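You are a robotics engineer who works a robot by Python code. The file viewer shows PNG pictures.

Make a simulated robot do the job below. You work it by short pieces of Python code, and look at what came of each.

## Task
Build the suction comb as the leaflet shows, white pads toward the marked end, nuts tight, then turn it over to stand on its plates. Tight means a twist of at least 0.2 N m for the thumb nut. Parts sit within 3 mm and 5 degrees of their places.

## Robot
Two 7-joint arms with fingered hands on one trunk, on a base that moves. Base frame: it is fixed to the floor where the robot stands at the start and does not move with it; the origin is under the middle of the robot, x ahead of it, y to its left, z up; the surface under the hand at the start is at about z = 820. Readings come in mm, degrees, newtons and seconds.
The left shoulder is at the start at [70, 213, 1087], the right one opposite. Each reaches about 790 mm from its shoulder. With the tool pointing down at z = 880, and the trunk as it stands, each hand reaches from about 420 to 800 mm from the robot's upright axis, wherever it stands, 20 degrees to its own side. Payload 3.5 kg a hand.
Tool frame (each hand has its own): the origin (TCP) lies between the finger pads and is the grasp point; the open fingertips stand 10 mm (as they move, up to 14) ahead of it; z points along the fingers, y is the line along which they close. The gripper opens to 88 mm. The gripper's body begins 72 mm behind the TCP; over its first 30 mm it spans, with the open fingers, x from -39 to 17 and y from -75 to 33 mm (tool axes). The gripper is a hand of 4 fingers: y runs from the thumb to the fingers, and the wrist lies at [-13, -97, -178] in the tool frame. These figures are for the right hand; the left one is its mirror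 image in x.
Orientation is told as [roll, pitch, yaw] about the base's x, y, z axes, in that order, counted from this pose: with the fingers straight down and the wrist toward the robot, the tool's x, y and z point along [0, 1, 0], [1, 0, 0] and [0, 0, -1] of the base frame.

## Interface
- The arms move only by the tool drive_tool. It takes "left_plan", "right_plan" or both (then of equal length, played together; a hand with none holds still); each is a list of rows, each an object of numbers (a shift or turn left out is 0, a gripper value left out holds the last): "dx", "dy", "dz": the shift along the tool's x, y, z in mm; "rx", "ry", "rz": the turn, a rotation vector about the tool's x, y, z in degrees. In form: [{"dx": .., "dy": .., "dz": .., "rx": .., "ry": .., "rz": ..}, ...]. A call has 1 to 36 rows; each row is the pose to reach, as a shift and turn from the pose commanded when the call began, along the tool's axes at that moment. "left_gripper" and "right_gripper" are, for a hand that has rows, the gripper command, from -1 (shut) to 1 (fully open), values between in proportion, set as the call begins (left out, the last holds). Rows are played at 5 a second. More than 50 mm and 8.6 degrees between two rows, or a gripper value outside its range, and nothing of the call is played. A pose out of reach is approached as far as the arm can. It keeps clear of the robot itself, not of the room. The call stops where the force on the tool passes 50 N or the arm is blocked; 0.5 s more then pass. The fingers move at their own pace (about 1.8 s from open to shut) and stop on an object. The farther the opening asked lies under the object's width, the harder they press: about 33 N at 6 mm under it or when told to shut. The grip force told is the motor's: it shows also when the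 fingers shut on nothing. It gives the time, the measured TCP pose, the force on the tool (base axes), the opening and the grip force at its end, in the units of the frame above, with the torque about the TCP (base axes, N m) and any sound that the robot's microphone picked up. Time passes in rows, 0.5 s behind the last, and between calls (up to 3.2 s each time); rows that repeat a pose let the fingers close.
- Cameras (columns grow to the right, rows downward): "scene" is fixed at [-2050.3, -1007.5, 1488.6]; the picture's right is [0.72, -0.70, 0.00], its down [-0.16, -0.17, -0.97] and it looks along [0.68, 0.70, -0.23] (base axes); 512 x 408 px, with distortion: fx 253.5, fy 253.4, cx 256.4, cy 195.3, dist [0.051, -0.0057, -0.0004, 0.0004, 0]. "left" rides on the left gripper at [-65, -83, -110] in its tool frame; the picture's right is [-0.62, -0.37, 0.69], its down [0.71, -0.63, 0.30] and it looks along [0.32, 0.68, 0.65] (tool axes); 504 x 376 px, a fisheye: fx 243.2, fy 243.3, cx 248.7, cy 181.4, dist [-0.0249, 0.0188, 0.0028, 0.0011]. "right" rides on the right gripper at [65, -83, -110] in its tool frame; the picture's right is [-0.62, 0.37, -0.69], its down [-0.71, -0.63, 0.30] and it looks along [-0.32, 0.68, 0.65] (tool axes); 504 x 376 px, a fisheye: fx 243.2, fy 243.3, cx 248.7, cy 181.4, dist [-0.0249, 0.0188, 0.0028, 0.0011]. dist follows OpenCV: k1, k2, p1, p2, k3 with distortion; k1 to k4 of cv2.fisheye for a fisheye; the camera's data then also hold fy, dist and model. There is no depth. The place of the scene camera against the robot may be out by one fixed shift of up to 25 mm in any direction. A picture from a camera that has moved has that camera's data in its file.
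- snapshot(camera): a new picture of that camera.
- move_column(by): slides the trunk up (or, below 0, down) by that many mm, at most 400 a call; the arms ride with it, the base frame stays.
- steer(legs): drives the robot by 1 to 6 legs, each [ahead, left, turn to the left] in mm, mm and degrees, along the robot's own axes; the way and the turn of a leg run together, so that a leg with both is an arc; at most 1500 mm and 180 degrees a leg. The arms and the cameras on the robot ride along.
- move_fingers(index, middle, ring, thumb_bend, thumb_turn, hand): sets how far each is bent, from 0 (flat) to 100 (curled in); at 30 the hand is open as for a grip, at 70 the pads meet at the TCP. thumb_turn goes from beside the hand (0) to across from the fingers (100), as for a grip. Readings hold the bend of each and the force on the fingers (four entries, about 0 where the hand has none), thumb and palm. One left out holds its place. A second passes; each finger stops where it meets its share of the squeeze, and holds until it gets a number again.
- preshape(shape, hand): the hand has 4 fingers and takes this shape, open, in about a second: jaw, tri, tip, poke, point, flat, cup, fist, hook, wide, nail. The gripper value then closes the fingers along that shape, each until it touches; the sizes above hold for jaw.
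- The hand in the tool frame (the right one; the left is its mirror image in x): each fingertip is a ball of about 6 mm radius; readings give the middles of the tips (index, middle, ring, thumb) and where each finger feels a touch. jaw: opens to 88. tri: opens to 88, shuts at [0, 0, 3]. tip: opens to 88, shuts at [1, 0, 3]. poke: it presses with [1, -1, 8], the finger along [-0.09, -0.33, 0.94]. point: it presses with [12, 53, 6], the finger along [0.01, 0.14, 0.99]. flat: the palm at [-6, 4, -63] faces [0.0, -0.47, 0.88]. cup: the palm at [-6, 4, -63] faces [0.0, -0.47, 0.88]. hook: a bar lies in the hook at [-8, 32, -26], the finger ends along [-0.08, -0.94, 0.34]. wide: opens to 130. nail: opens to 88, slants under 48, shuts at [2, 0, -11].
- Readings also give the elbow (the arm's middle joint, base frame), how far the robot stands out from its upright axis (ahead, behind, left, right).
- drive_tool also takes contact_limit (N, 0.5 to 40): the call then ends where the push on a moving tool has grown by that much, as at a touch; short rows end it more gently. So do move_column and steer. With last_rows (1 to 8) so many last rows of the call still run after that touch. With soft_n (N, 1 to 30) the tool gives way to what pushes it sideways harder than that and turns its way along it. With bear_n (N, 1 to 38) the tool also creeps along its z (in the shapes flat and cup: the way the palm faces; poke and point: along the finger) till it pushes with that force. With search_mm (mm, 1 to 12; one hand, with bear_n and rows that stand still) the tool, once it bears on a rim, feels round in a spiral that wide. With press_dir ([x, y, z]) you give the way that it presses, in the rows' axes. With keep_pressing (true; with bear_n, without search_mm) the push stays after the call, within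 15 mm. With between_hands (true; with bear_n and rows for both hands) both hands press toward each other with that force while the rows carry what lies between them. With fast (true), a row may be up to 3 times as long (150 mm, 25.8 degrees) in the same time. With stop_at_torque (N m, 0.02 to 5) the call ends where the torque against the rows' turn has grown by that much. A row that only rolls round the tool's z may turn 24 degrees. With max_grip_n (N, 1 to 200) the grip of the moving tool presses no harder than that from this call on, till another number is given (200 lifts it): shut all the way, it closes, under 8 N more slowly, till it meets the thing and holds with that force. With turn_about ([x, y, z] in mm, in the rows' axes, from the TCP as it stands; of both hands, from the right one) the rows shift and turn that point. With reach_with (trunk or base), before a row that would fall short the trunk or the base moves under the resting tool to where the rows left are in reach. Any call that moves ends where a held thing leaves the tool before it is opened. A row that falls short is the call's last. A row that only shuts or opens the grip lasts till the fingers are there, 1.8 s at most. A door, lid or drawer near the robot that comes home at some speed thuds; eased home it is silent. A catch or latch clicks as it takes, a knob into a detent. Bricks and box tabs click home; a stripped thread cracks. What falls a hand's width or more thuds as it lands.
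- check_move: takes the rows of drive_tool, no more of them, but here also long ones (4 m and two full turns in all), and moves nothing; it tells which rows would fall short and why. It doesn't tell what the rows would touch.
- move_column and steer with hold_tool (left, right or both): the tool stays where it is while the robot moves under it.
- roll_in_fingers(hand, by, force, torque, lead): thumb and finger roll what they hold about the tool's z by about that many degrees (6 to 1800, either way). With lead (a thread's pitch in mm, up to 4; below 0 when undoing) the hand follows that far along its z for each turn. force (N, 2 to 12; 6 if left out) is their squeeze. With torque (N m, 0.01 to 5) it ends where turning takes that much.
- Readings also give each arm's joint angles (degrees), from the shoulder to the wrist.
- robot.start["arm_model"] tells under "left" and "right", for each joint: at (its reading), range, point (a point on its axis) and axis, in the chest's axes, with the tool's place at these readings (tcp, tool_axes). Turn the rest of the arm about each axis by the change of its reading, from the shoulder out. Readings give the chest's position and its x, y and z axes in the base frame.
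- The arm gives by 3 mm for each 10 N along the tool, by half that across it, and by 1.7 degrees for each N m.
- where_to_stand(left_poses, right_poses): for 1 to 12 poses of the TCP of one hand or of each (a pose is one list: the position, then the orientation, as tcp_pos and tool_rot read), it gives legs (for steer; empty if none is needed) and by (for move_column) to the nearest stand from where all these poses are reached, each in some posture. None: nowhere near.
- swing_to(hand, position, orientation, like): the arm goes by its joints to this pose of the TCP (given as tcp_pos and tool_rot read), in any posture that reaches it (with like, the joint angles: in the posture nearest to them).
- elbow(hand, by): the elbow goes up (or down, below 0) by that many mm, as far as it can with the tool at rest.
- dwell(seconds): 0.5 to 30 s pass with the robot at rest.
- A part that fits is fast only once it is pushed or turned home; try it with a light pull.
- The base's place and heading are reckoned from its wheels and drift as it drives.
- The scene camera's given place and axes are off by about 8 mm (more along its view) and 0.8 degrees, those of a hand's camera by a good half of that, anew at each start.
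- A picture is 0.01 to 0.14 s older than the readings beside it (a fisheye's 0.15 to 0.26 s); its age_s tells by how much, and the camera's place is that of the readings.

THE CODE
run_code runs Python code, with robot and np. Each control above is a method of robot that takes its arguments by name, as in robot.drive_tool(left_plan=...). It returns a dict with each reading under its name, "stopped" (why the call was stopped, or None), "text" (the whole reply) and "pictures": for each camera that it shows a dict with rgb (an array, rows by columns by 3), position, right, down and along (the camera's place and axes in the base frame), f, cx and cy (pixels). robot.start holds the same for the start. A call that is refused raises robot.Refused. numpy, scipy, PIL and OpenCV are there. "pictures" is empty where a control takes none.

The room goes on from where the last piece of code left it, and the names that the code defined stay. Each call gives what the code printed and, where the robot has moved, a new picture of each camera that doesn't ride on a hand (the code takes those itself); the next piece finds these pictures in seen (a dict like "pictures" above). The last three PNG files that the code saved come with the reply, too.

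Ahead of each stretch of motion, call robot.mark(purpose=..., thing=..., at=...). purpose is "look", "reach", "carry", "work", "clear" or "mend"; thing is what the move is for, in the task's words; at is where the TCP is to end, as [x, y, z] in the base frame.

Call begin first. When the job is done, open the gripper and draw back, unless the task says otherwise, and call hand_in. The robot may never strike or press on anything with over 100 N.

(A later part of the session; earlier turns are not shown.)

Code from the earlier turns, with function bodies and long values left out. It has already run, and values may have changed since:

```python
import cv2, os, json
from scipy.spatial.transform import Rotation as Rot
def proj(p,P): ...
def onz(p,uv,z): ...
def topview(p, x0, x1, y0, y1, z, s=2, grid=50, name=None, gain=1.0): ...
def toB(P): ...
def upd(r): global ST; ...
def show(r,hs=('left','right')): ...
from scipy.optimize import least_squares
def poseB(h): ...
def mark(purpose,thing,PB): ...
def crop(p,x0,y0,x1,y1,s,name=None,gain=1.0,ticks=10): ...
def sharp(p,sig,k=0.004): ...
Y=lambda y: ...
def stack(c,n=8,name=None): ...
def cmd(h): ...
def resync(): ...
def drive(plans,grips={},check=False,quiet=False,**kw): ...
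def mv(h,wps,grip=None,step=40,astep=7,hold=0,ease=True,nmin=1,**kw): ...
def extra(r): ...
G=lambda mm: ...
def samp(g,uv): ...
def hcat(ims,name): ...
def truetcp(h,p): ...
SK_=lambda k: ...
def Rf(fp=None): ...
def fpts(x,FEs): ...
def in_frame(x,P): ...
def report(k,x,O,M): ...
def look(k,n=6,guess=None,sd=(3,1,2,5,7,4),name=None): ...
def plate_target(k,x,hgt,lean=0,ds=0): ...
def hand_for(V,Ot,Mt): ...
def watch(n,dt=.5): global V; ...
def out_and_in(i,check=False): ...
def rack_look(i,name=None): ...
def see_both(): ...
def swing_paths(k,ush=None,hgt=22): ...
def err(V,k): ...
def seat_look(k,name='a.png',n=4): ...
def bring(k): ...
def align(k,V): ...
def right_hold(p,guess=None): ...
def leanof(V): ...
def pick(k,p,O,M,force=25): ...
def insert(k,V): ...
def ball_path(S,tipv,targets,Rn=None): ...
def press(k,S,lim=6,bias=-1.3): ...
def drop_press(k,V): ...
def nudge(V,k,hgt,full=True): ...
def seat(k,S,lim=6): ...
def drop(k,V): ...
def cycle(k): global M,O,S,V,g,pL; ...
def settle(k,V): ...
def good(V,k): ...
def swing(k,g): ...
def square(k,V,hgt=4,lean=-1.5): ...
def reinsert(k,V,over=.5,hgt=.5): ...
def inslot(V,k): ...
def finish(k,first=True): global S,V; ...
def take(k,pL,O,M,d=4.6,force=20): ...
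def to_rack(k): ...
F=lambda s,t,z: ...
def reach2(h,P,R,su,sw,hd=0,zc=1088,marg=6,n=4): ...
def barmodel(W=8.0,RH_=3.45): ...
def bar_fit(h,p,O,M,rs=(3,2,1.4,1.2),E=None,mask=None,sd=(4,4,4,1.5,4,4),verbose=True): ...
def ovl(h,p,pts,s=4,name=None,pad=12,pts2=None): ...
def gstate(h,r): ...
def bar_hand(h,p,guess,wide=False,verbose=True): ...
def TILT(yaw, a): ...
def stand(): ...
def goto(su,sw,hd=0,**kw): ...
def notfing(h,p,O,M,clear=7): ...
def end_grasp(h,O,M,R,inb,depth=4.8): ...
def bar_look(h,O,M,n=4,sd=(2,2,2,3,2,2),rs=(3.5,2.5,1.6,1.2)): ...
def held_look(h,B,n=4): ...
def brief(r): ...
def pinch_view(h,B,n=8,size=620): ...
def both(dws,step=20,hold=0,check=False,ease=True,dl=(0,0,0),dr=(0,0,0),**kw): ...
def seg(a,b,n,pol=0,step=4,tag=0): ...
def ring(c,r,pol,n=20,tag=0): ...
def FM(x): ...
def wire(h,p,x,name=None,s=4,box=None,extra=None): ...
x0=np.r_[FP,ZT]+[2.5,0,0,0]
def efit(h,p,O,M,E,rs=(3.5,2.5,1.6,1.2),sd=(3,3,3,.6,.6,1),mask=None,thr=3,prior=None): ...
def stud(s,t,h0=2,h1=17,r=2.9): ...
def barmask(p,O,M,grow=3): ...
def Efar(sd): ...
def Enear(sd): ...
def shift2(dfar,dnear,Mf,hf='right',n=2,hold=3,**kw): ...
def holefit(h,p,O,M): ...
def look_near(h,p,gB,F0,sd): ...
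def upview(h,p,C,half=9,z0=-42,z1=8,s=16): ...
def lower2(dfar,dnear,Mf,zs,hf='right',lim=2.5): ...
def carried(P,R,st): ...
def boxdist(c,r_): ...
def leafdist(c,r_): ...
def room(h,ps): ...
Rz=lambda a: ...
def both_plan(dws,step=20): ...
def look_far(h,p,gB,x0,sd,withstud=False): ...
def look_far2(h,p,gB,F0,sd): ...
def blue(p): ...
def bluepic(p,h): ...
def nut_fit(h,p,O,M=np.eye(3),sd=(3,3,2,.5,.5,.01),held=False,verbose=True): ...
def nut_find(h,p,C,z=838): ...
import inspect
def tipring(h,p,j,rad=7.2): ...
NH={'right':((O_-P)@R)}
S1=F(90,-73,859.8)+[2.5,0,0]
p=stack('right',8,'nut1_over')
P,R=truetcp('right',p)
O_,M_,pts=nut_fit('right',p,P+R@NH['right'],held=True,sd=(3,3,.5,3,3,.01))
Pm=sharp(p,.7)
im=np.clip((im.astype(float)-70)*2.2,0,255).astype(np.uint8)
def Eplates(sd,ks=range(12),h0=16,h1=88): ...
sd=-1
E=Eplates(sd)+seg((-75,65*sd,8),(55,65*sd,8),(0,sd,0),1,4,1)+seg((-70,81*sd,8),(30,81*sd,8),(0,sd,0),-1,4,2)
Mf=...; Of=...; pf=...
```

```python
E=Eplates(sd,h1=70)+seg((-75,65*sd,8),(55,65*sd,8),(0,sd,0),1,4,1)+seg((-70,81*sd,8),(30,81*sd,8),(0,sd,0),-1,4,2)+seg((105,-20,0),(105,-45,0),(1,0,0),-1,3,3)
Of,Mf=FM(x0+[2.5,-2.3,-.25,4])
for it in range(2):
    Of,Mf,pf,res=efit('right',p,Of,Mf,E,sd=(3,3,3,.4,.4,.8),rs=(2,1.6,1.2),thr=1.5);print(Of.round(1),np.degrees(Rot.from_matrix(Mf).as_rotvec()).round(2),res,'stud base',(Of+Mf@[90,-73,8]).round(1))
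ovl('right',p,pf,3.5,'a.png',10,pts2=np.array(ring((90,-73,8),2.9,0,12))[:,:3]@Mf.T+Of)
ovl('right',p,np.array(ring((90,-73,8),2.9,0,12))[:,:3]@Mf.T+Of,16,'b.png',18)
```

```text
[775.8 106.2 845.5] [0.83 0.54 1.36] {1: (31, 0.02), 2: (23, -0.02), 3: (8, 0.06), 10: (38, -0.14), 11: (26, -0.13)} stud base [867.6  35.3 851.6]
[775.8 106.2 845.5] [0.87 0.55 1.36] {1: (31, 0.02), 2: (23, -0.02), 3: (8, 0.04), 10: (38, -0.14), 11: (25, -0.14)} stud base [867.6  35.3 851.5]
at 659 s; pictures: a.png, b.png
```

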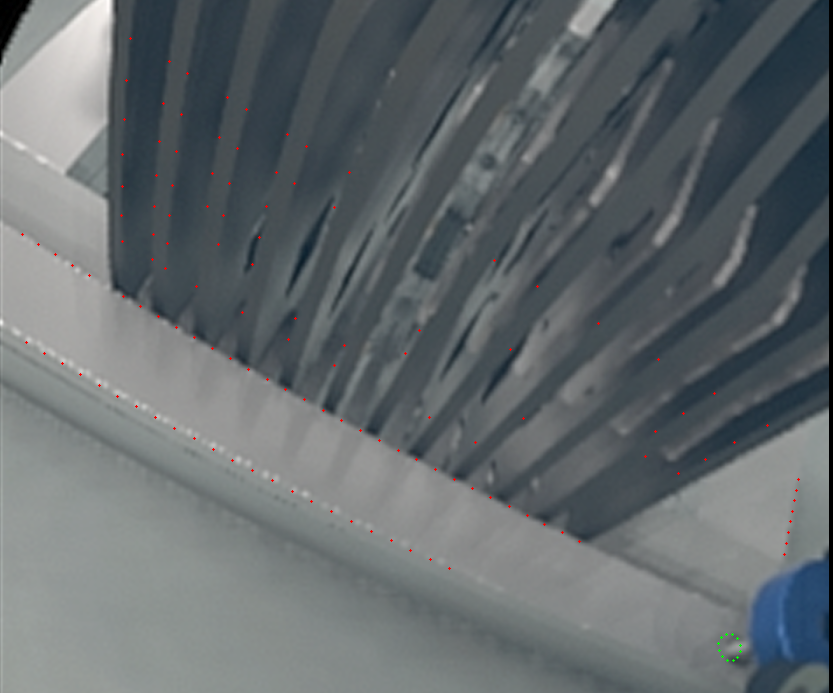

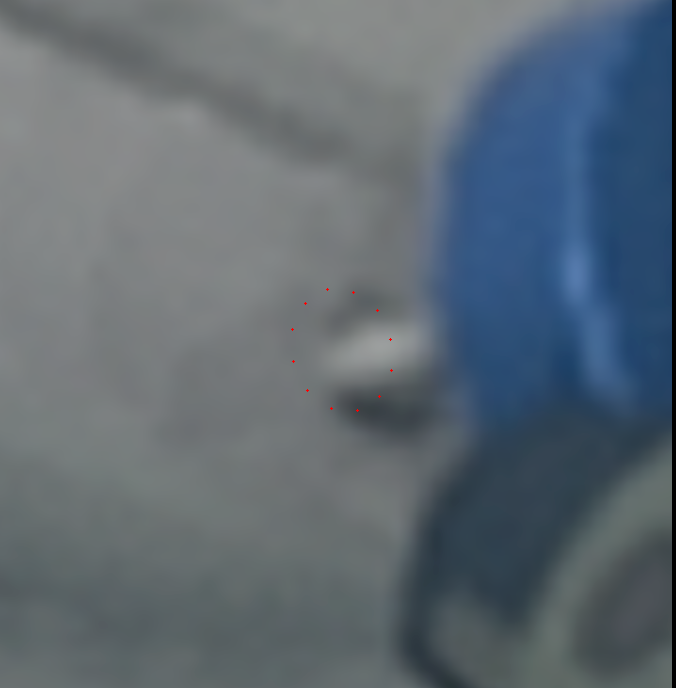

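```python
A0=dict(p=p,F=(Of,Mf),O=O_.copy(),E=E)
Pc,Rc=cmd('right');d=np.array([1.8,1.8,0])
mark('carry','thumb nut',Pc+d+[0,0,-12])
ps=[(Pc+d+[0,0,-z],Rc) for z in(2,5,7,8,9,10,11,12,13,14,15)]
r=drive({'right':ps},contact_limit=2.5);gstate('right',r)
print(Pc,poseB('right')[0]-Pc)
```

```text
t 661.0 stopped stopped in row 9 (right hand): the force on the tool changed by as much as was asked; the commanded pose now lies on the row's line, as far along as the tool got
right B [866.8  37.4 877.6] rpyB [-0.   0.1 69.9] F [-0.3 -0.6  1.2] T [ 0.02  0.01 -0.02] open 22.4 grip 5.7 q [98.6, 1.8, 71.2, 50.0, 42.0, -27.6, -95.8]
   > right_touch: [[0.6, 12.3, 2.0], -, -, [0.3, -12.0, 2.5]]
stopped in row 9 (right hand): the force on the tool changed by as much as was asked; the commanded pose now lies on the row's line, as far along as the tool got 5.7 [4.9, 0.1, 0.0, 0.0, 5.0, 0.1] touch [[0.6, 12.3, 2.0], None, None, [0.3, -12.0, 2.5]] tips [[1.1, 14.6, 3.4], [-8.1, -2.2, -48.8], [-21.0, -4.6, -55.0], [0.2, -17.2, 2.8]] None [ 0.02  0.01 -0.02] 661.0
[865.86731506  34.69020744 885.88      ] [ 0.96280484  2.73268985 -8.28      ]
at 661 s; pictures: scene
```

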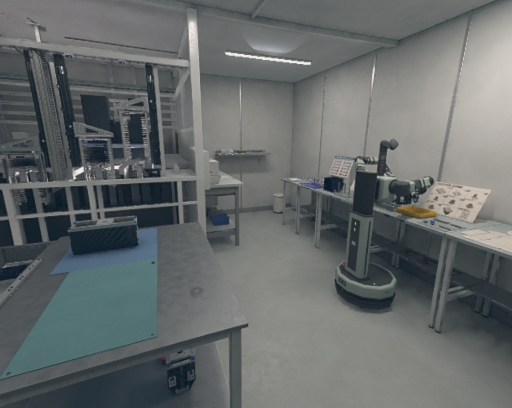

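```python
def ecc_pose(h,pa,pb,planeO,planeM,box,excl=None):
    """where did camera b stand against camera a; uses the plate-edge plane and the bar top (photometric, translation + small turn)"""
    pass
def photo(h,pa,pb,pts,sd=(3,3,3,.15,.15,.15),x0_=None,sig=(2,1,.6)):
    """pts: points on real surfaces, as placed in picture pa. Gives the shift (and turn) that puts them right in picture pb"""
    ga=pa['rgb'].astype(np.float32).mean(2);gb=pb['rgb'].astype(np.float32).mean(2);c=pts.mean(0);x=np.zeros(6) if x0_ is None else np.array(x0_,float)
    for s in sig:
        A=cv2.GaussianBlur(ga,(0,0),s)-cv2.GaussianBlur(ga,(0,0),s*4);B=cv2.GaussianBlur(gb,(0,0),s)-cv2.GaussianBlur(gb,(0,0),s*4);Ia=samp(A,proj(pa,pts)[None])[0]
        def f(y):
            Q=(pts-c)@Rot.from_rotvec(np.radians(y[3:])).as_matrix().T+c+y[:3];return np.r_[(samp(B,proj(pb,Q)[None])[0]-Ia)/3,y/np.array(sd)*3]
        x=least_squares(f,x,loss='cauchy',diff_step=None,x_scale=[1,1,1,.3,.3,.3],jac=lambda y:np.stack([(f(y+e*.15)-f(y-e*.15))/.3 for e in np.eye(6)],1)).x
    return x,c
p2=stack('right',8,'nut1_touch');P2,R2=truetcp('right',p2)
O2,M2,pts=nut_fit('right',p2,P2+R2@NH['right'],held=True,sd=(3,3,.5,3,3,.01));print('in tool',((O2-P2)@R2).round(1),(R2.T@M2[:,2]).round(3),P2-P)
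Of2,Mf2,pf,res=efit('right',p2,Of,Mf,E,sd=(3,3,3,.1,.1,.2),rs=(3,2,1.6,1.2),thr=1.5);print(Of2.round(1),np.degrees(Rot.from_matrix(Mf2).as_rotvec()).round(2),res,'stud base',(Of2+Mf2@[90,-73,8]).round(1))
hcat([crop(sharp(p2,.7),120,120,320,290,5,gain=1.3,ticks=20)],'a.png')
```

```text
nut [868.   36.1 877.7] tilt [1.7 0.1] {0: (24, 0.02), 1: (10, -0.03)}
in tool [-1.2  1.1 -2. ] [-0.025  0.013 -1.   ] [ 1.11055148  3.41235326 -9.06653396]
[777.1 107.2 844.7] [0.97 0.54 1.02] {1: (10, -0.16), 2: (23, 0.09), 3: (8, 0.04), 10: (26, -0.15), 11: (35, -0.23)} stud base [868.4  35.7 850.6]
at 661 s; pictures: a.png
```

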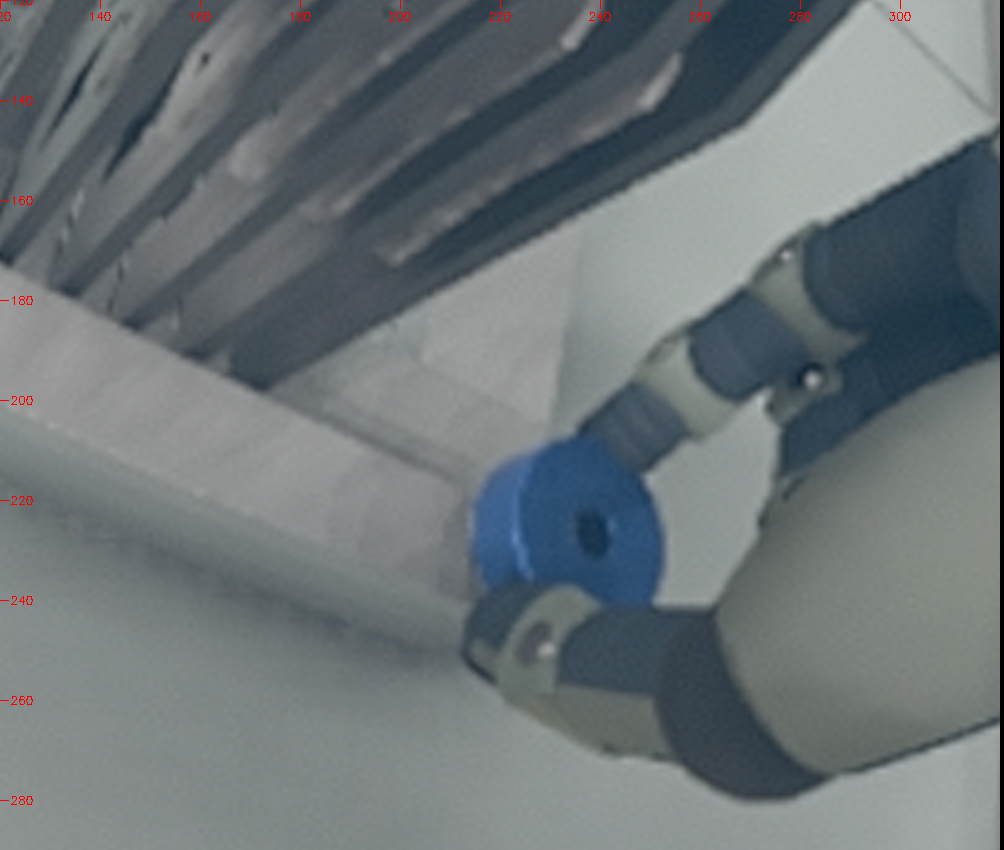

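```python
def surf(sd,end):
    Q=[]
    for k_ in range(12):
        for h_ in np.arange(16,86,1.5):
            for e in np.arange(-2.5,2.6,.7): Q.append((SK_(k_)-.2+e,62*sd,h_))
    for s_ in np.arange(-70,70,1.5):
        for t_ in list(np.arange(63,67.1,.7))+list(np.arange(79,83,.7)): Q.append((s_,t_*sd,8))
    if end>0:
        for s_ in np.arange(102,108,.7):
            for t_ in np.arange(15,42,1.): Q.append((s_,t_*sd,0))
    return np.array(Q)
Q=surf(-1,1)@Mf.T+Of
uv=proj(p,Q);uv2=proj(p2,Q);ok=(uv[:,1]>8)&(uv2[:,1]>8)&(uv2[:,0]>8)&(np.hypot(uv2[:,0]-249,uv2[:,1]-181)<262)
x,c=photo('right',p,p2,Q[ok],x0_=[.7,.7,-.8,0,0,0]);print(x.round(2))
mvb=lambda X:(X-c)@Rot.from_rotvec(np.radians(x[3:])).as_matrix().T+c+x[:3]
for zb in(851,852,853,854,855):
    uvb=proj(p,np.array([[869,35.5,851.5]]))[0];Sb=onz(p,uvb,zb);S2=mvb(Sb);print(zb,Sb.round(1),S2.round(1),'nut - stud',(O2-S2).round(1))
```

```text
[ 0.09  2.81 -0.1   0.19  0.05  0.17]
851 [869.3  35.7 851. ] [869.4  38.9 850.8] nut - stud [-1.4 -2.8 26.9]
852 [868.7  35.3 852. ] [868.8  38.5 851.8] nut - stud [-0.8 -2.4 25.9]
853 [868.1  34.9 853. ] [868.2  38.1 852.8] nut - stud [-0.2 -2.  24.9]
854 [867.4  34.5 854. ] [867.5  37.7 853.8] nut - stud [ 0.5 -1.6 23.9]
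855 [866.8  34.1 855. ] [866.9  37.3 854.8] nut - stud [ 1.1 -1.2 22.9]
at 661 s; pictures: none, as the robot has not moved
```

```python
ims=[]
for pp,C_ in((p,O_),(p2,O2)):
    im=topview(sharp(pp,.7),C_[0]-60,C_[0]+20,C_[1]-20,C_[1]+30,853.5,10,0);im=np.ascontiguousarray(np.clip((im.astype(float)-70)*2.4,0,255).astype(np.uint8))
    for y in range(0,800,50):
        for dw in(-8,0,8): cv2.circle(im,(int((30-dw)*10),y),1,(255,0,0),-1)
    for x_ in range(0,500,10): cv2.circle(im,(x_,200),1,(255,0,0),-1)
    ims.append(im)
hcat(ims,'a.png')
```

```text
at 661 s; pictures: a.png
```

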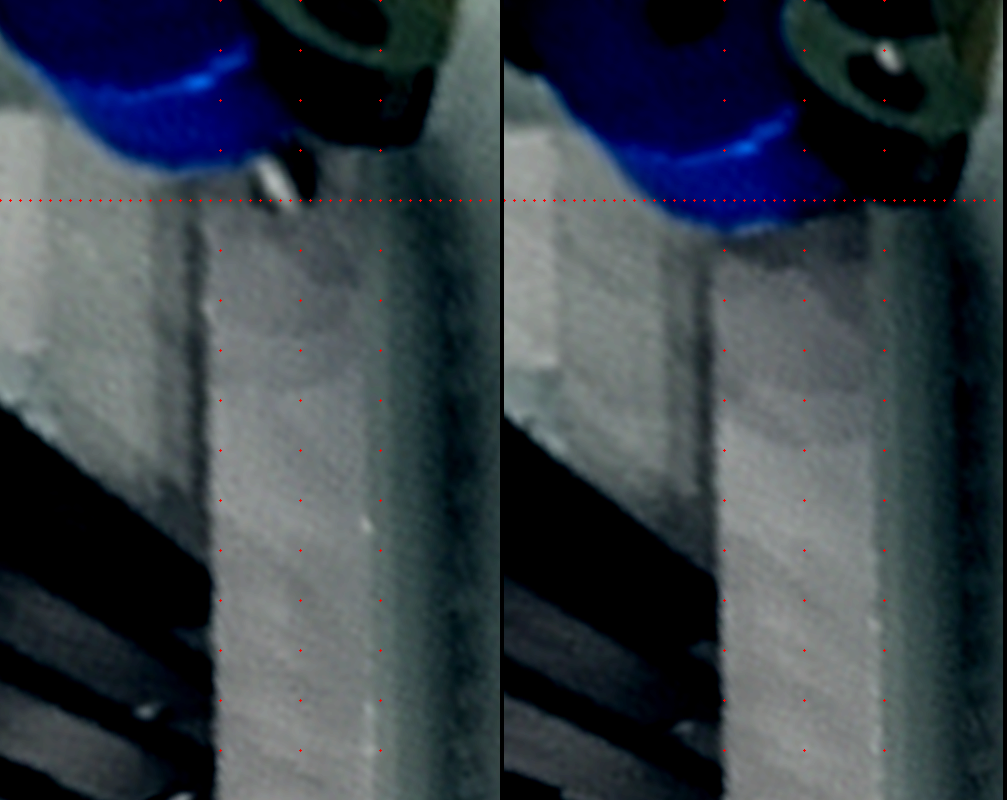

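```python
def nutrel(h,pa,Oa_stud,pb,sd,end,F0,guess=(0,0,0)):
    """stud base as placed in picture pa, carried into picture pb; and the held nut there"""
    Q=surf(sd,end)@F0[1].T+F0[0];ok=np.ones(len(Q),bool)
    for pp in(pa,pb):
        uv=proj(pp,Q);ok&=(uv[:,1]>8)&(uv[:,0]>8)&(uv[:,0]<495)&(uv[:,1]<368)&(np.hypot(uv[:,0]-249,uv[:,1]-181)<262)
    best=None
    x,c=photo(h,pa,pb,Q[ok],x0_=list(guess)+[0,0,0],sig=(3,2,1,.6))
    S=(Oa_stud-c)@Rot.from_rotvec(np.radians(x[3:])).as_matrix().T+c+x[:3];P,R=truetcp(h,pb)
    O,M,pts=nut_fit(h,pb,P+R@NH[h],held=True,sd=(3,3,.3,3,3,.01),verbose=False)
    print('shift',x.round(2),'nut - stud base',(O-S).round(2),'tilt',np.degrees(M[:2,2]).round(1),'in tool',((O-P)@R).round(1));return O-S
SB=onz(p,uvb,853.5);pA=p
Pc,Rc=cmd('right');mark('work','thumb nut',Pc+[0,1.4,-1])
r=drive({'right':[(Pc+[0,y,0],Rc) for y in(0,.5,1,1.4,1.4,1.4,1.4)]},bear_n=2.5);gstate('right',r)
p3=stack('right',8);d=nutrel('right',pA,SB,p3,-1,1,(Of,Mf))
```

```text
t 662.5 stopped None
right B [867.8  38.2 876. ] rpyB [-0.   0.1 69.9] F [ 0.3 -1.5  3. ] T [-0.03 -0.    0.  ] open 22.4 grip 6.0 q [98.6, 1.6, 71.1, 49.7, 41.9, -27.6, -95.7]
   > right_mean force: [-0.65, -1.09, 2.39]
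   > right_touch: [[1.0, 11.2, 3.4], -, -, [0.5, -13.0, 1.8]]
None 6.0 [4.7, 0.0, 0.0, 0.1, 5.6, 0.0] touch [[1.0, 11.2, 3.4], None, None, [0.5, -13.0, 1.8]] tips [[1.1, 14.6, 3.4], [-8.1, -2.2, -48.8], [-21.0, -4.6, -55.0], [0.2, -17.2, 2.8]] [-0.65, -1.09, 2.39] [-0.03 -0.    0.  ] 662.5
shift [-0.17  2.31  0.56  0.17 -0.04  0.06] nut - stud base [ 0.45 -0.84 23.73] tilt [0.4 1.1] in tool [-1.6  1.3 -1.9]
at 663 s; pictures: scene
```

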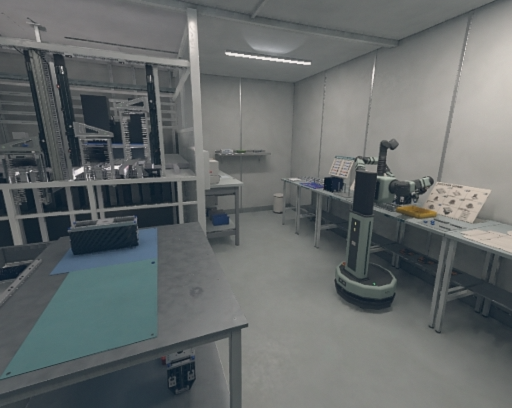

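```python
for yw in range(30,111,10): print(yw,room('right',[(S1+[0,0,z],Y(yw)) for z in(13,2)]).T.tolist(),end=' ')
print()
Pc,Rc=cmd('right')
r=drive({'right':[(Pc+np.array([-.3,.9,0])*y,Rc) for y in(.5,1,1,1,1,1)]},bear_n=2.5);gstate('right',r);print(toB(r['right_mean force']).round(2))
p3=stack('right',8);d=nutrel('right',pA,SB,p3,-1,1,(Of,Mf))
```

```text
30 [[-1, 50], [-7, 48]] 40 [[4, 47], [-1, 45]] 50 [[7, 45], [2, 42]] 60 [[9, 41], [5, 36]] 70 [[12, 32], [8, 27]] 80 [[14, 24], [10, 19]] 90 [[16, 17], [12, 13]] 100 [[11, 9], [11, 3]] 110 [[6, -3], [6, -9]] 
t 664.0 stopped None
right B [867.6  39.6 876.5] rpyB [-0.   0.1 69.9] F [-1.3 -0.5  2.8] T [ 0.02  0.03 -0.01] open 22.4 grip 6.1 q [98.6, 1.6, 71.1, 49.8, 41.9, -27.6, -95.6]
   > left_mean force: [-0.21, 0.32, 0.0]
   > right_mean force: [-0.85, -1.16, 2.62]
   > right_touch: [[0.8, 11.3, 1.9], -, -, [0.0, -13.5, 2.4]]
None 6.1 [4.4, 0.0, 0.0, 0.0, 5.9, 0.1] touch [[0.8, 11.3, 1.9], None, None, [0.0, -13.5, 2.4]] tips [[1.1, 14.6, 3.4], [-8.1, -2.2, -48.8], [-21.0, -4.6, -55.0], [0.2, -17.2, 2.8]] [-0.85, -1.16, 2.62] [ 0.02  0.03 -0.01] 664.0
[-0.35 -1.4   2.62]
shift [ 1.29  2.52 -0.61  0.06 -0.05  0.08] nut - stud base [-0.14 -0.15 23.57] tilt [-2.1  1.8] in tool [-1.5  1.1 -1.9]
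at 664 s; pictures: scene
```

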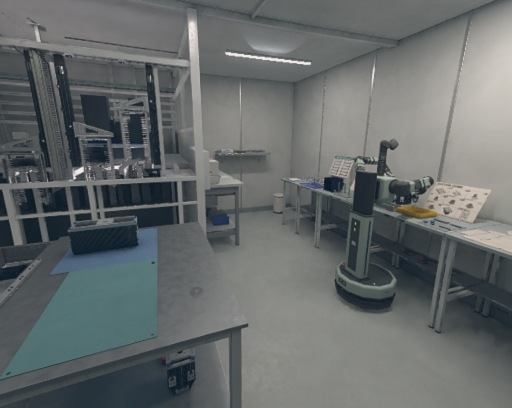

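```python
Pc,Rc=cmd('right');ax=Pc+Rc@np.array([.3,-.5,0]);dd=np.array([.3,-.4,0])
def about(P,R,c,a,d=0): Qz=Rot.from_euler('z',a,degrees=True).as_matrix();return (c+Qz@(P-c)+d,Qz@R)
mark('work','thumb nut',Pc)
ps=[about(Pc,Rc,ax,a,dd) for a in(-2,-6,-10,-14,-18,-21,-23,-23,-23,-23)]
r=drive({'right':ps},bear_n=2.5);gstate('right',r);print(toB(r['right_mean force']).round(2))
p3=stack('right',8)
hcat([crop(sharp(p3,.7),60,60,360,320,3.5,gain=1.3,ticks=20)],'a.png')
d=nutrel('right',pA,SB,p3,-1,1,(Of,Mf))
```

```text
t 666.1 stopped None
right B [867.6  39.2 876.3] rpyB [ 0.2  0.2 47. ] F [-1.  -0.3  2.5] T [-0.01 -0.    0.01] open 23.1 grip 5.9 q [98.5, 5.2, 76.3, 62.3, 46.1, -4.9, -73.8]
   > right_mean force: [-0.53, 0.27, 2.07]
   > right_touch: [[0.4, 12.6, 2.2], -, -, [1.0, -11.8, 2.6]]
None 5.9 [4.9, 0.1, 0.0, 0.0, 5.3, 0.1] touch [[0.4, 12.6, 2.2], None, None, [1.0, -11.8, 2.6]] tips [[0.1, 15.1, 3.3], [-8.1, -2.2, -48.8], [-21.0, -4.6, -55.0], [0.6, -16.7, 2.6]] [-0.53, 0.27, 2.07] [-0.01 -0.    0.01] 666.1
[-0.59  0.05  2.07]
shift [ 0.15  4.01 -8.61  0.73 -1.88 -0.2 ] nut - stud base [ 0.16 -1.47 29.65] tilt [ 1.7 -0.6] in tool [-1.8  1.6 -1.9]
at 666 s; pictures: scene, a.png
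```

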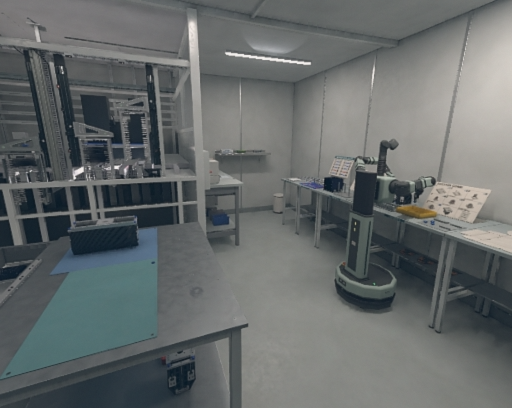

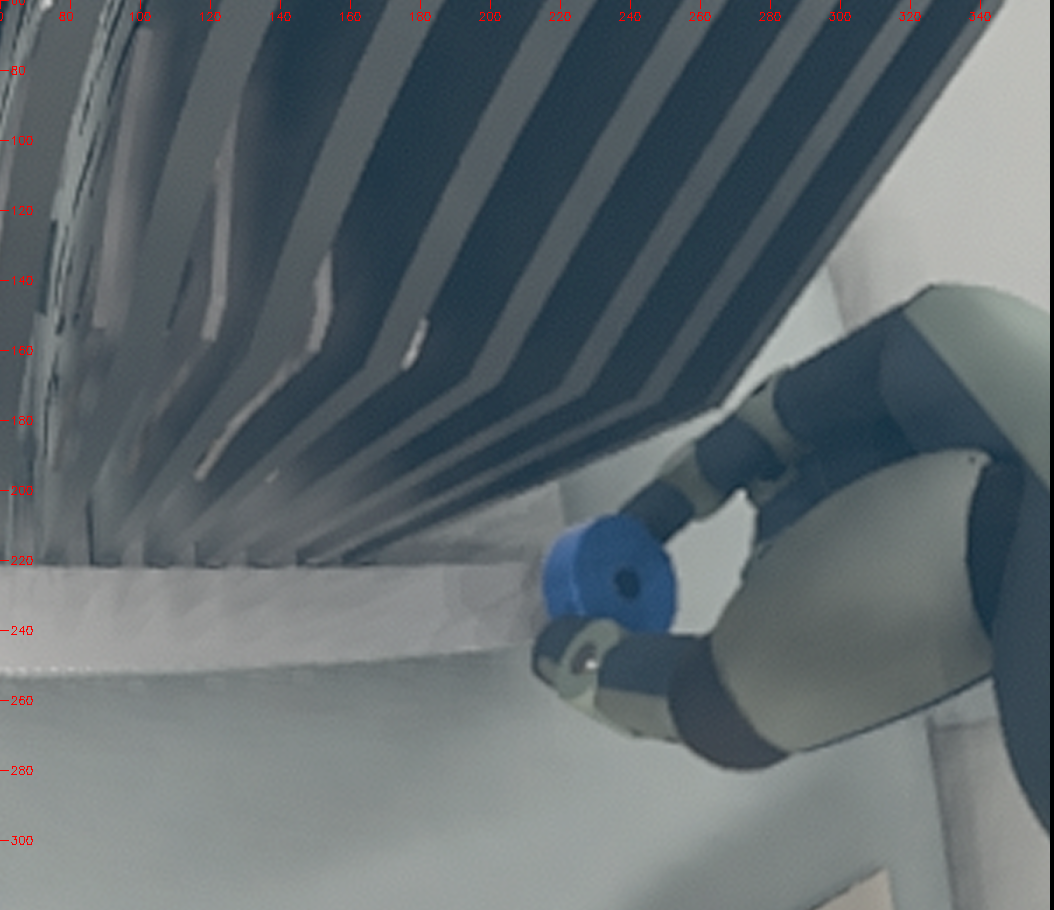

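```python
def footview(h,pp,hgt=24,name='a.png',du=(-60,20),dw=(-20,30),lo=70,g=2.4):
    P,R=truetcp(h,pp);O,M,pts=nut_fit(h,pp,P+R@NH[h],held=True,sd=(3,3,.3,3,3,.01),verbose=False)
    im=topview(sharp(pp,.7 if h=='right' else .45),O[0]+du[0],O[0]+du[1],O[1]+dw[0],O[1]+dw[1],O[2]-hgt,10,0);im=np.ascontiguousarray(np.clip((im.astype(float)-lo)*g,0,255).astype(np.uint8))
    for y in np.arange(du[0],du[1],4.):
        for d_ in(-8,0,8): cv2.circle(im,(int(round((dw[1]-d_-y*np.tan(np.radians(1.3)))*10)),int((du[1]-y)*10)),1,(255,0,0),-1)
    for x_ in range(0,im.shape[1],10): cv2.circle(im,(x_,du[1]*10),1,(255,0,0),-1)
    if name: hcat([im],name)
    return im
hcat([footview('right',p3,name=None),footview('right',p2,name=None)],'a.png')
```

```text
at 666 s; pictures: a.png
```

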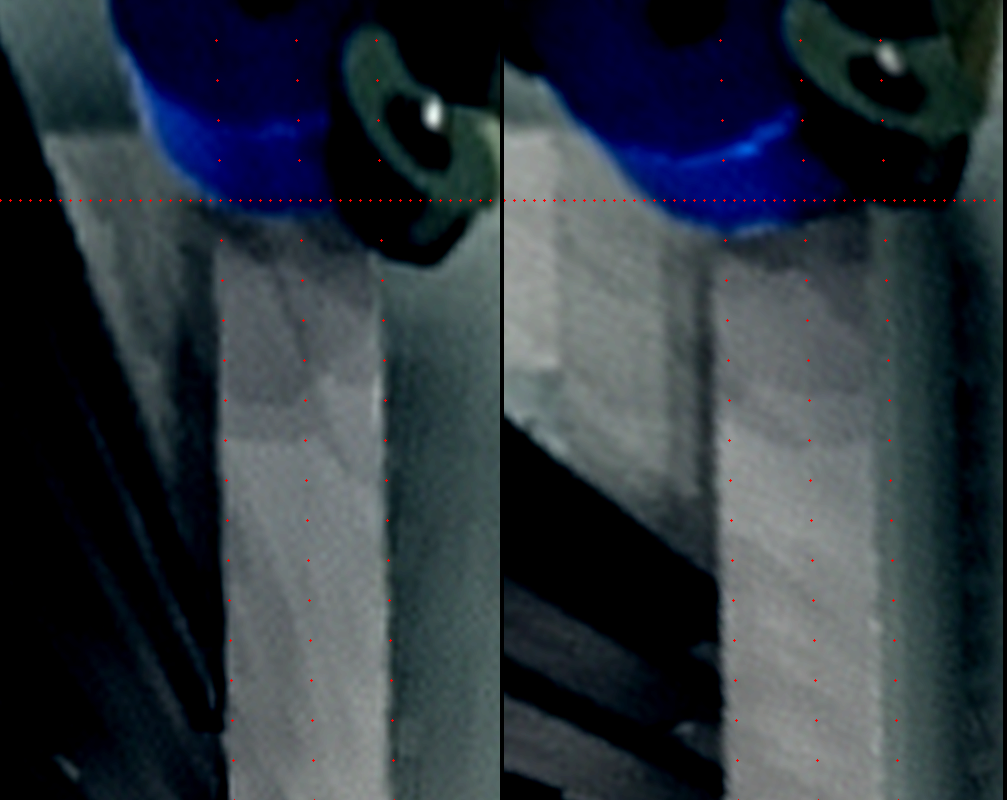

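```python
Pc,Rc=cmd('right')
r=drive({'right':[(Pc+[0,0,z],Rc) for z in(.6,1.3,1.3,1.3,1.3)]},contact_limit=6);gstate('right',r);print(toB(r['right_mean force']).round(2))
```

```text
t 667.4 stopped None
right B [867.7  39.8 875.6] rpyB [ 0.2  0.2 47. ] F [-0.7 -0.8  3.1] T [-0.02  0.01 -0.02] open 19.5 grip 5.2 q [98.6, 5.1, 76.3, 62.3, 46.2, -5.0, -73.8]
   > left_mean force: [-0.2, 0.35, -0.07]
   > right_mean force: [-0.63, -0.83, 1.82]
   > right_touch: [[0.1, 11.8, 3.0], -, -, [-0.2, -11.7, 3.0]]
None 5.2 [4.5, 0.1, 0.0, 0.1, 5.3, 0.1] touch [[0.1, 11.8, 3.0], None, None, [-0.2, -11.7, 3.0]] tips [[0.3, 16.1, 3.4], [-8.1, -2.2, -48.8], [-21.0, -4.6, -55.0], [-0.4, -16.5, 2.1]] [-0.63, -0.83, 1.82] [-0.02  0.01 -0.02] 667.4
[-0.27 -1.01  1.82]
at 667 s; pictures: scene
```

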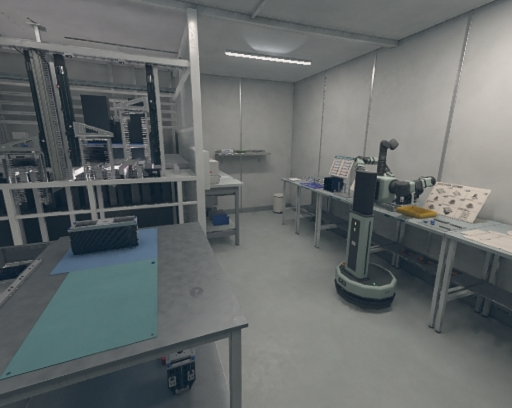

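```python
Pc,Rc=cmd('right')
r=drive({'right':[(Pc+[0,0,z],Rc) for z in(.8,1.5,1.5,1.5,1.5)]},contact_limit=6);gstate('right',r);print(toB(r['right_mean force']).round(2))
p4=stack('right',8);d=nutrel('right',p3,nut_fit('right',p3,truetcp('right',p3)[0]+truetcp('right',p3)[1]@NH['right'],held=True,sd=(3,3,.3,3,3,.01))[0]-[0,0,23.6],p4,-1,1,(Of+[0,2.5,0],Mf))
```

```text
t 668.5 stopped None
right B [868.1  39.7 876.1] rpyB [ 0.2  0.2 47. ] F [-0.2  0.4  0.2] T [0.02 0.01 0.03] open 19.1 grip 5.7 q [98.7, 5.2, 76.3, 62.4, 46.2, -5.0, -73.8]
   > right_touch: [[-0.4, 12.0, 3.2], -, -, [-0.2, -11.5, 2.8]]
None 5.7 [4.9, 0.0, 0.1, 0.1, 4.7, 0.0] touch [[-0.4, 12.0, 3.2], None, None, [-0.2, -11.5, 2.8]] tips [[0.3, 16.1, 3.4], [-8.1, -2.2, -48.8], [-21.0, -4.6, -55.0], [-0.4, -16.5, 2.1]] [-0.23, 0.15, 0.06] [0.02 0.01 0.03] 668.5
[-0.27  0.05  0.06]
nut [869.   37.4 876.8] tilt [ 1.7 -0.6] {0: (24, -0.11), 1: (11, 0.06)}
shift [-0.88 -0.62  0.5  -0.05  0.11  0.08] nut - stud base [-0.35  0.26 24.65] tilt [ 2.5 -0.7] in tool [-1.3  1.1 -1.8]
at 669 s; pictures: scene
```

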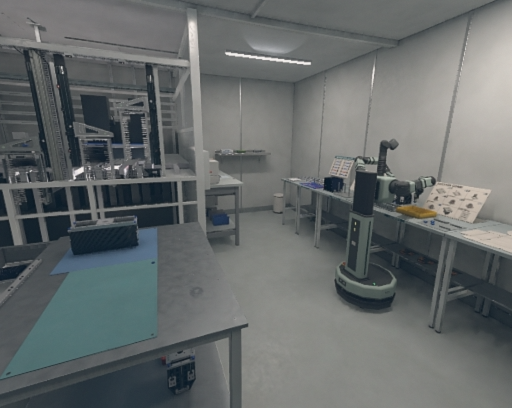

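```python
Pc,Rc=cmd('right');ax=Pc+Rc@np.array([.3,-.5,0])
ps=[];n=36
for j in range(n):
    f=max(0,j-3)/(n-4);rad=1.5*min(f/.72,(1-f)/.2+0) if f<1 else 0;rad=min(max(rad,0),1.5);a=2*np.pi*3.6*f
    ps.append(about(Pc,Rc,ax,46*f,np.array([rad*np.cos(a),rad*np.sin(a)+.3*f,-1.2*min(1,(j+1)/2)])))
print(room('right',ps[::7]))
r=drive({'right':ps},bear_n=1.6,max_grip_n=10);gstate('right',r)
p5=stack('right',8)
hcat([footview('right',p5,name=None,du=(-50,25),dw=(-20,45)),crop(sharp(p5,.7),120,100,320,290,4,gain=1.3,ticks=20)],'a.png')
d=nutrel('right',pA,SB,p5,-1,1,(Of,Mf),guess=(0,2.5,0))
```

```text
[[ 8  9 11 15 17 17]
 [47 46 40 30 22 18]]
t 676.2 stopped None
right B [866.2  41.5 868.2] rpyB [ 0.3  0.2 92.9] F [-3.  -1.8  0.6] T [ 0.    0.02 -0.08] open 20.2 grip 9.7 q [95.7, -11.4, 49.0, 24.0, 25.8, -62.9, -103.1]
   > right_touch: [[-0.2, 11.1, 2.8], -, -, [-0.3, -12.9, 2.0]]
None 9.7 [7.6, 0.0, 0.0, 0.0, 10.9, 0.1] touch [[-0.2, 11.1, 2.8], None, None, [-0.3, -12.9, 2.0]] tips [[1.2, 14.4, 3.0], [-8.1, -2.2, -48.8], [-21.0, -4.6, -55.0], [0.9, -17.1, 1.1]] None [ 0.    0.02 -0.08] 676.2
shift [-0.36  3.16  0.1   1.03  0.48  0.46] nut - stud base [ 2.6   0.06 19.04] tilt [0.6 1.3] in tool [-4.1  0.7 -2. ]
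at 676 s; pictures: scene, a.png
```

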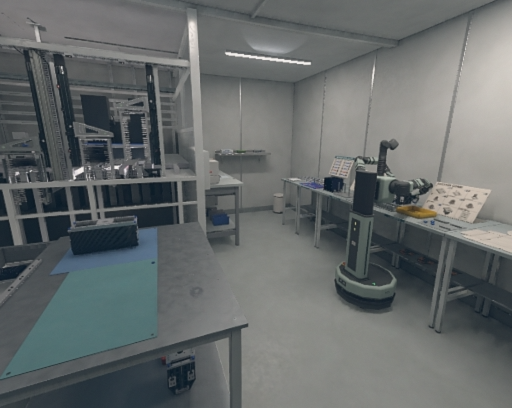

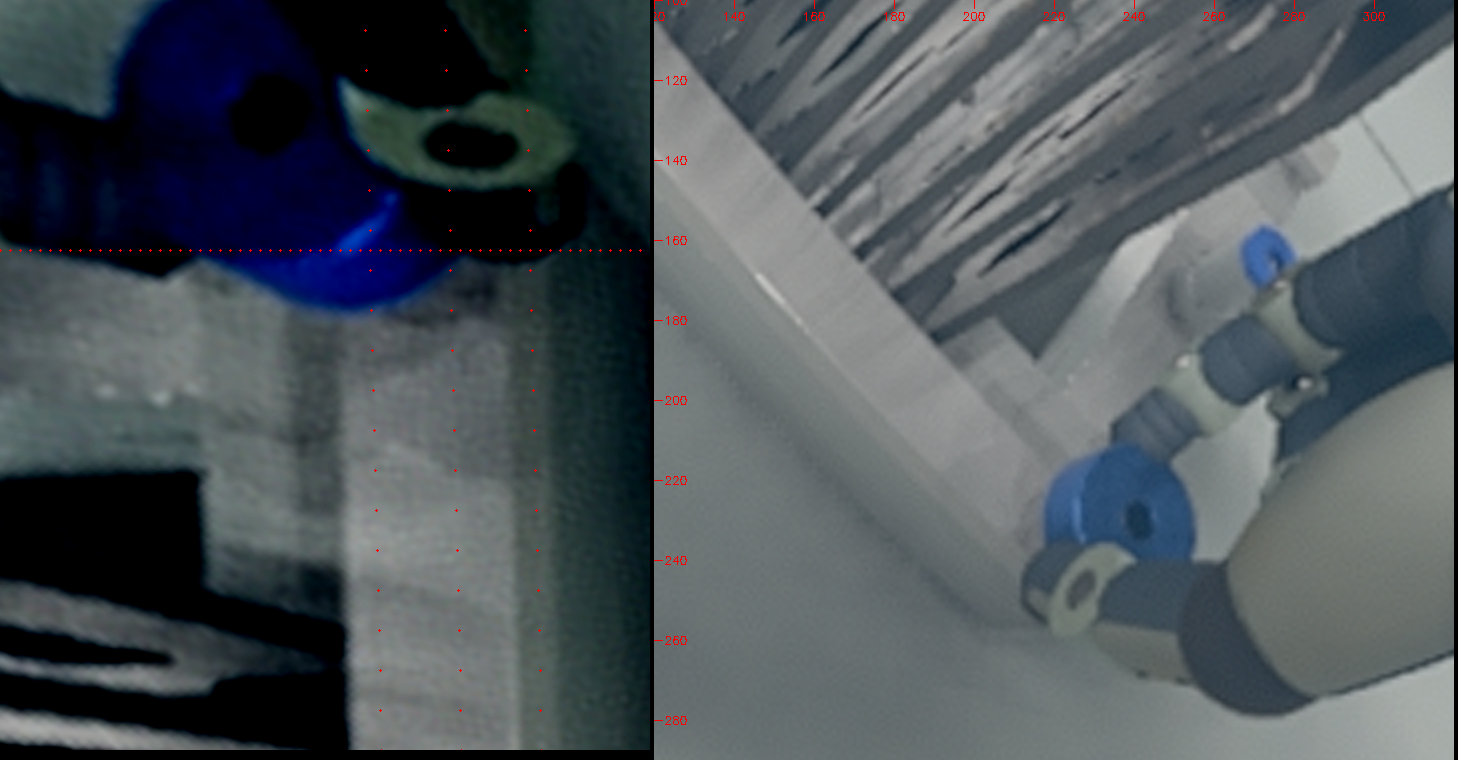

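```python
Pc,Rc=cmd('right');ax=Pc+Rc@np.array([-2.4,-.8,0])
ps=[about(Pc,Rc,ax,a,np.array([.3,-.5,0])) for a in(-2,-6,-10,-14,-18,-21,-23,-23,-23,-23)]
r=drive({'right':ps},bear_n=2.5,max_grip_n=7);gstate('right',r);print(toB(r['right_mean force']).round(2))
p6=stack('right',8);NH['right']=np.array([-3,.9,-2])
hcat([footview('right',p6,19,name=None,du=(-50,25),dw=(-20,45)),crop(sharp(p6,.7),120,100,320,290,4,gain=1.3,ticks=20)],'a.png')
d=nutrel('right',pA,SB,p6,-1,1,(Of,Mf),guess=(0,2.5,0))
```

```text
t 678.5 stopped None
right B [867.1  41.1 869.6] rpyB [ 0.4  0.3 70.1] F [-2.9  0.8  2.8] T [ 0.01 -0.01  0.03] open 18.9 grip 7.7 q [98.9, 0.6, 67.4, 49.7, 38.6, -29.3, -92.9]
   > right_mean force: [-2.73, 0.92, 2.07]
   > right_touch: [[-1.8, 11.3, 2.9], -, -, [-2.3, -11.8, 1.7]]
None 7.7 [7.0, 0.0, 0.0, 0.0, 7.0, 0.0] touch [[-1.8, 11.3, 2.9], None, None, [-2.3, -11.8, 1.7]] tips [[1.2, 14.4, 3.0], [-8.1, -2.2, -48.8], [-21.0, -4.6, -55.0], [-0.7, -16.3, 2.0]] [-2.73, 0.92, 2.07] [ 0.01 -0.01  0.03] 678.5
[-2.87 -0.18  2.07]
shift [ 1.1   3.05  0.34 -0.02 -0.02 -0.02] nut - stud base [ 2.28  1.24 16.7 ] tilt [0.9 1.4] in tool [-5.4  1.3 -2.1]
at 678 s; pictures: scene, a.png
```

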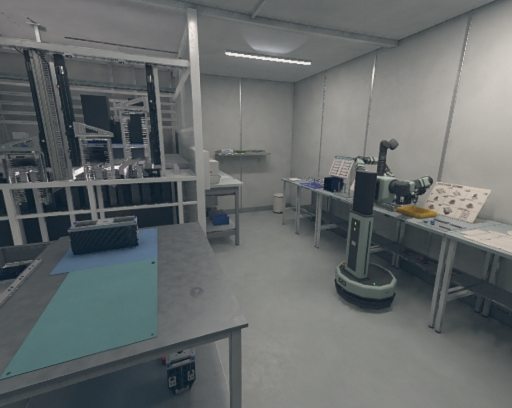

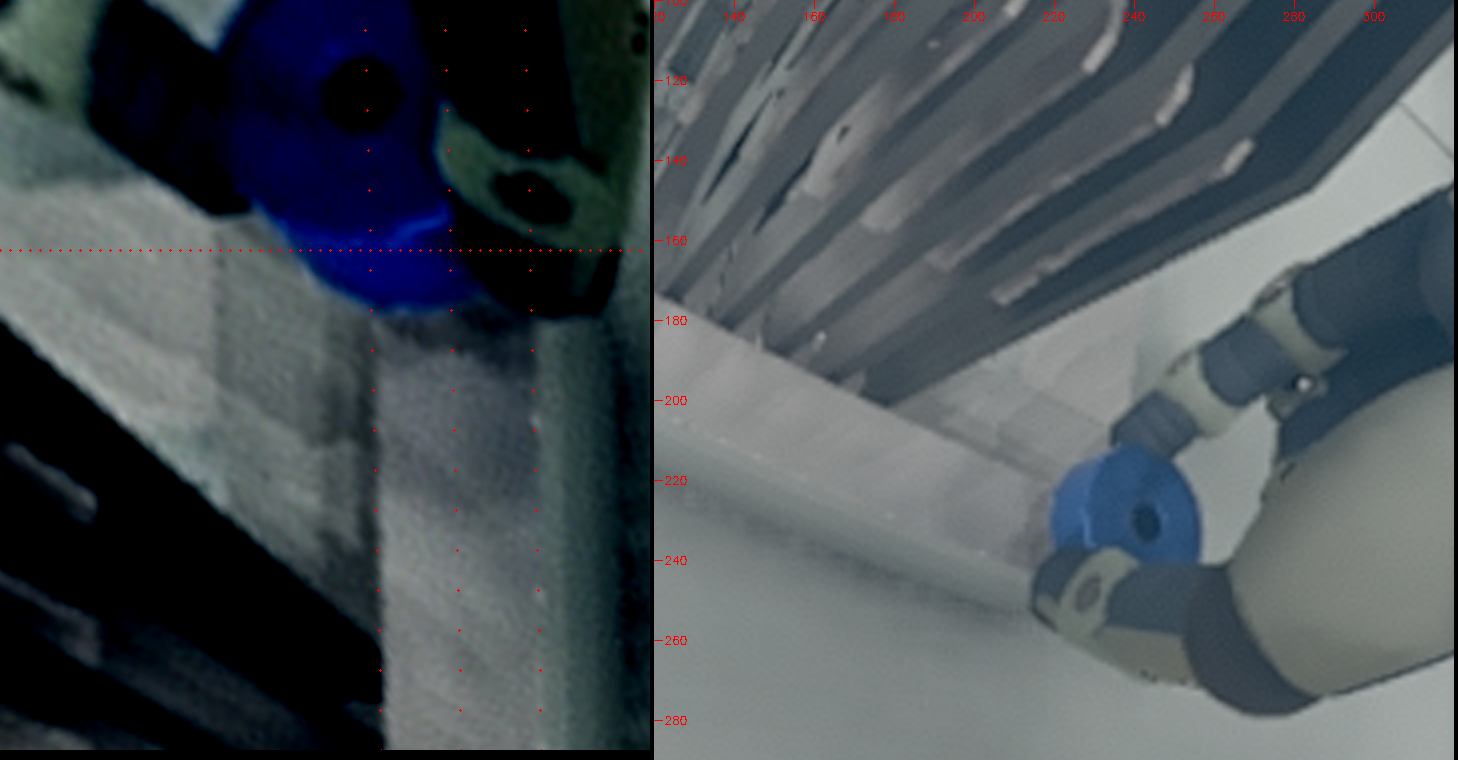

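```python
Pc,Rc=cmd('right')
r=mv('right',[(Pc+Rc@np.array([-3.9,-.2,-.8]),Rc)],grip=G(29),nmin=3,hold=3);gstate('right',r)
p7=stack('right',8);NH['right']=np.array([-1,1,-2])
d=nutrel('right',pA,SB,p7,-1,1,(Of,Mf),guess=(0,2.5,0))
P,R=truetcp('right',p7)
for sdz in(.3,5):
    O_,M_,pts=nut_fit('right',p7,P+R@NH['right'],sd=(3,3,sdz,.5,.5,.01));print(((O_-P)@R).round(1))
ovl('right',p7,pts,8,'b.png',30)
```

```text
t 680.1 stopped None
right B [873.1  38.3 868.9] rpyB [ 0.2  0.4 70. ] F [ 0.3 -1.4  0.5] T [-0.01 -0.03 -0.01] open 29.1 grip 0.1 q [98.9, 0.0, 66.7, 47.7, 38.3, -30.5, -93.2]
   > left_mean force: [0.43, -0.07, -0.04]
None 0.1 [0.1, 0.0, 0.0, 0.0, 0.1, 0.0] touch None tips [[0.0, 19.5, 3.2], [-6.8, -3.7, -41.2], [-20.7, -6.2, -46.7], [-0.4, -21.4, 2.9]] [0.09, -0.08, -0.07] [-0.01 -0.03 -0.01] 680.1
shift [-0.59  0.91 -0.01 -0.01  0.08  0.03] nut - stud base [ 2.    1.01 16.78] tilt [0.7 1.4] in tool [ 1.4  1.3 -2. ]
nut [869.   36.6 870.1] tilt [-0.1 -0.6] {0: (24, 0.0), 1: (28, 0.08), 2: (9, -0.37)}
[ 1.5  1.2 -2. ]
nut [869.1  36.7 870. ] tilt [-0.2 -0.6] {0: (24, -0.0), 1: (28, 0.08), 2: (9, -0.38)}
[ 1.4  1.3 -1.8]
at 680 s; pictures: scene, b.png
```

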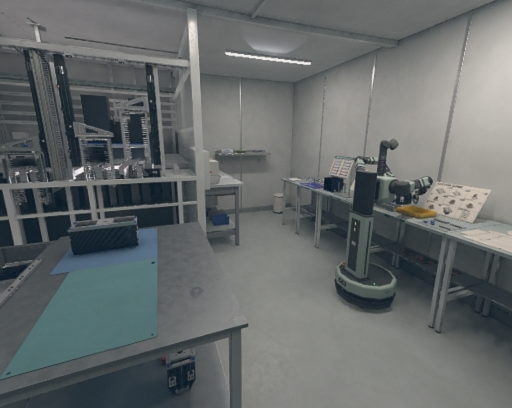

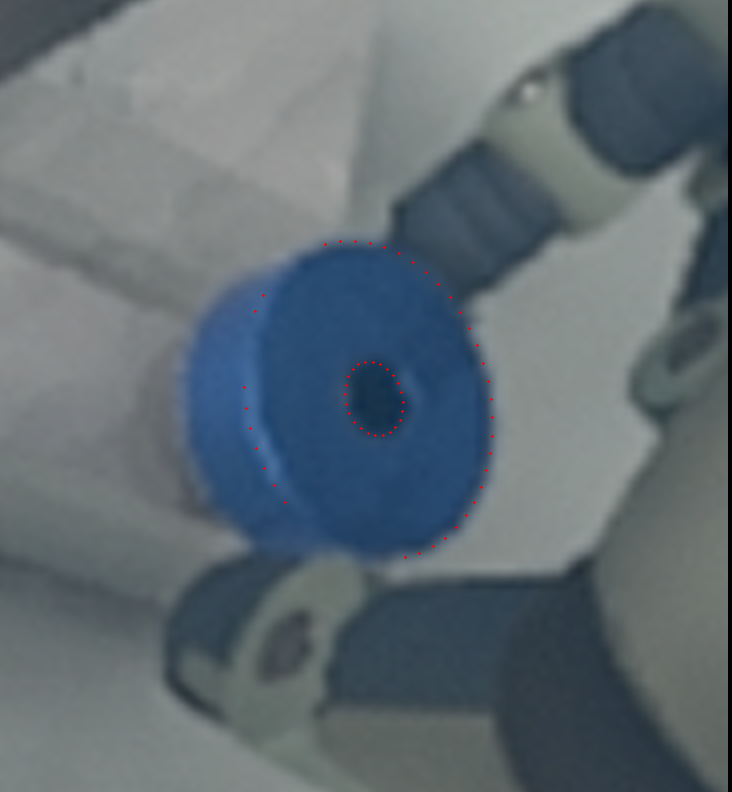

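```python
mark('work','thumb nut',cmd('right')[0]-[0,0,3])
r=upd(robot.roll_in_fingers(hand='right',by=720,force=7,torque=0.08,lead=1.0));resync();show(r,('right',));extra(r);gstate('right',r)
p8=stack('right',8);d=nutrel('right',pA,SB,p8,-1,1,(Of,Mf),guess=(0,2.5,0))
hcat([crop(sharp(p8,.7),150,140,320,290,5,gain=1.3,ticks=20)],'a.png')
```

```text
t 718.5 stopped None
right B [871.7  38.8 866.8] rpyB [ 0.2  0.4 70. ] F [-0.8  0.6 -0.8] T [-0.01 -0.    0.01] open 27.4 grip 0.0 q [98.7, 0.0, 66.6, 47.7, 38.2, -30.4, -93.2]
   > right_mean force: [0.31, -0.83, 0.04]
   > fingers rolled: 718.0
   > strokes: 18
None 0.0 [0.0, 0.0, 0.1, 0.0, 0.1, 0.0] touch None tips [[7.5, 19.9, 2.4], [-6.8, -3.1, -40.2], [-20.4, -5.2, -46.3], [-6.7, -19.9, 3.0]] [0.31, -0.83, 0.04] [-0.01 -0.    0.01] 718.5
shift [-0.04  1.69 -0.59  0.04  0.07  0.16] nut - stud base [ 1.5   0.65 14.94] tilt [0.9 1.9] in tool [ 2.1  1.4 -1.9]
at 719 s; pictures: scene, a.png
```

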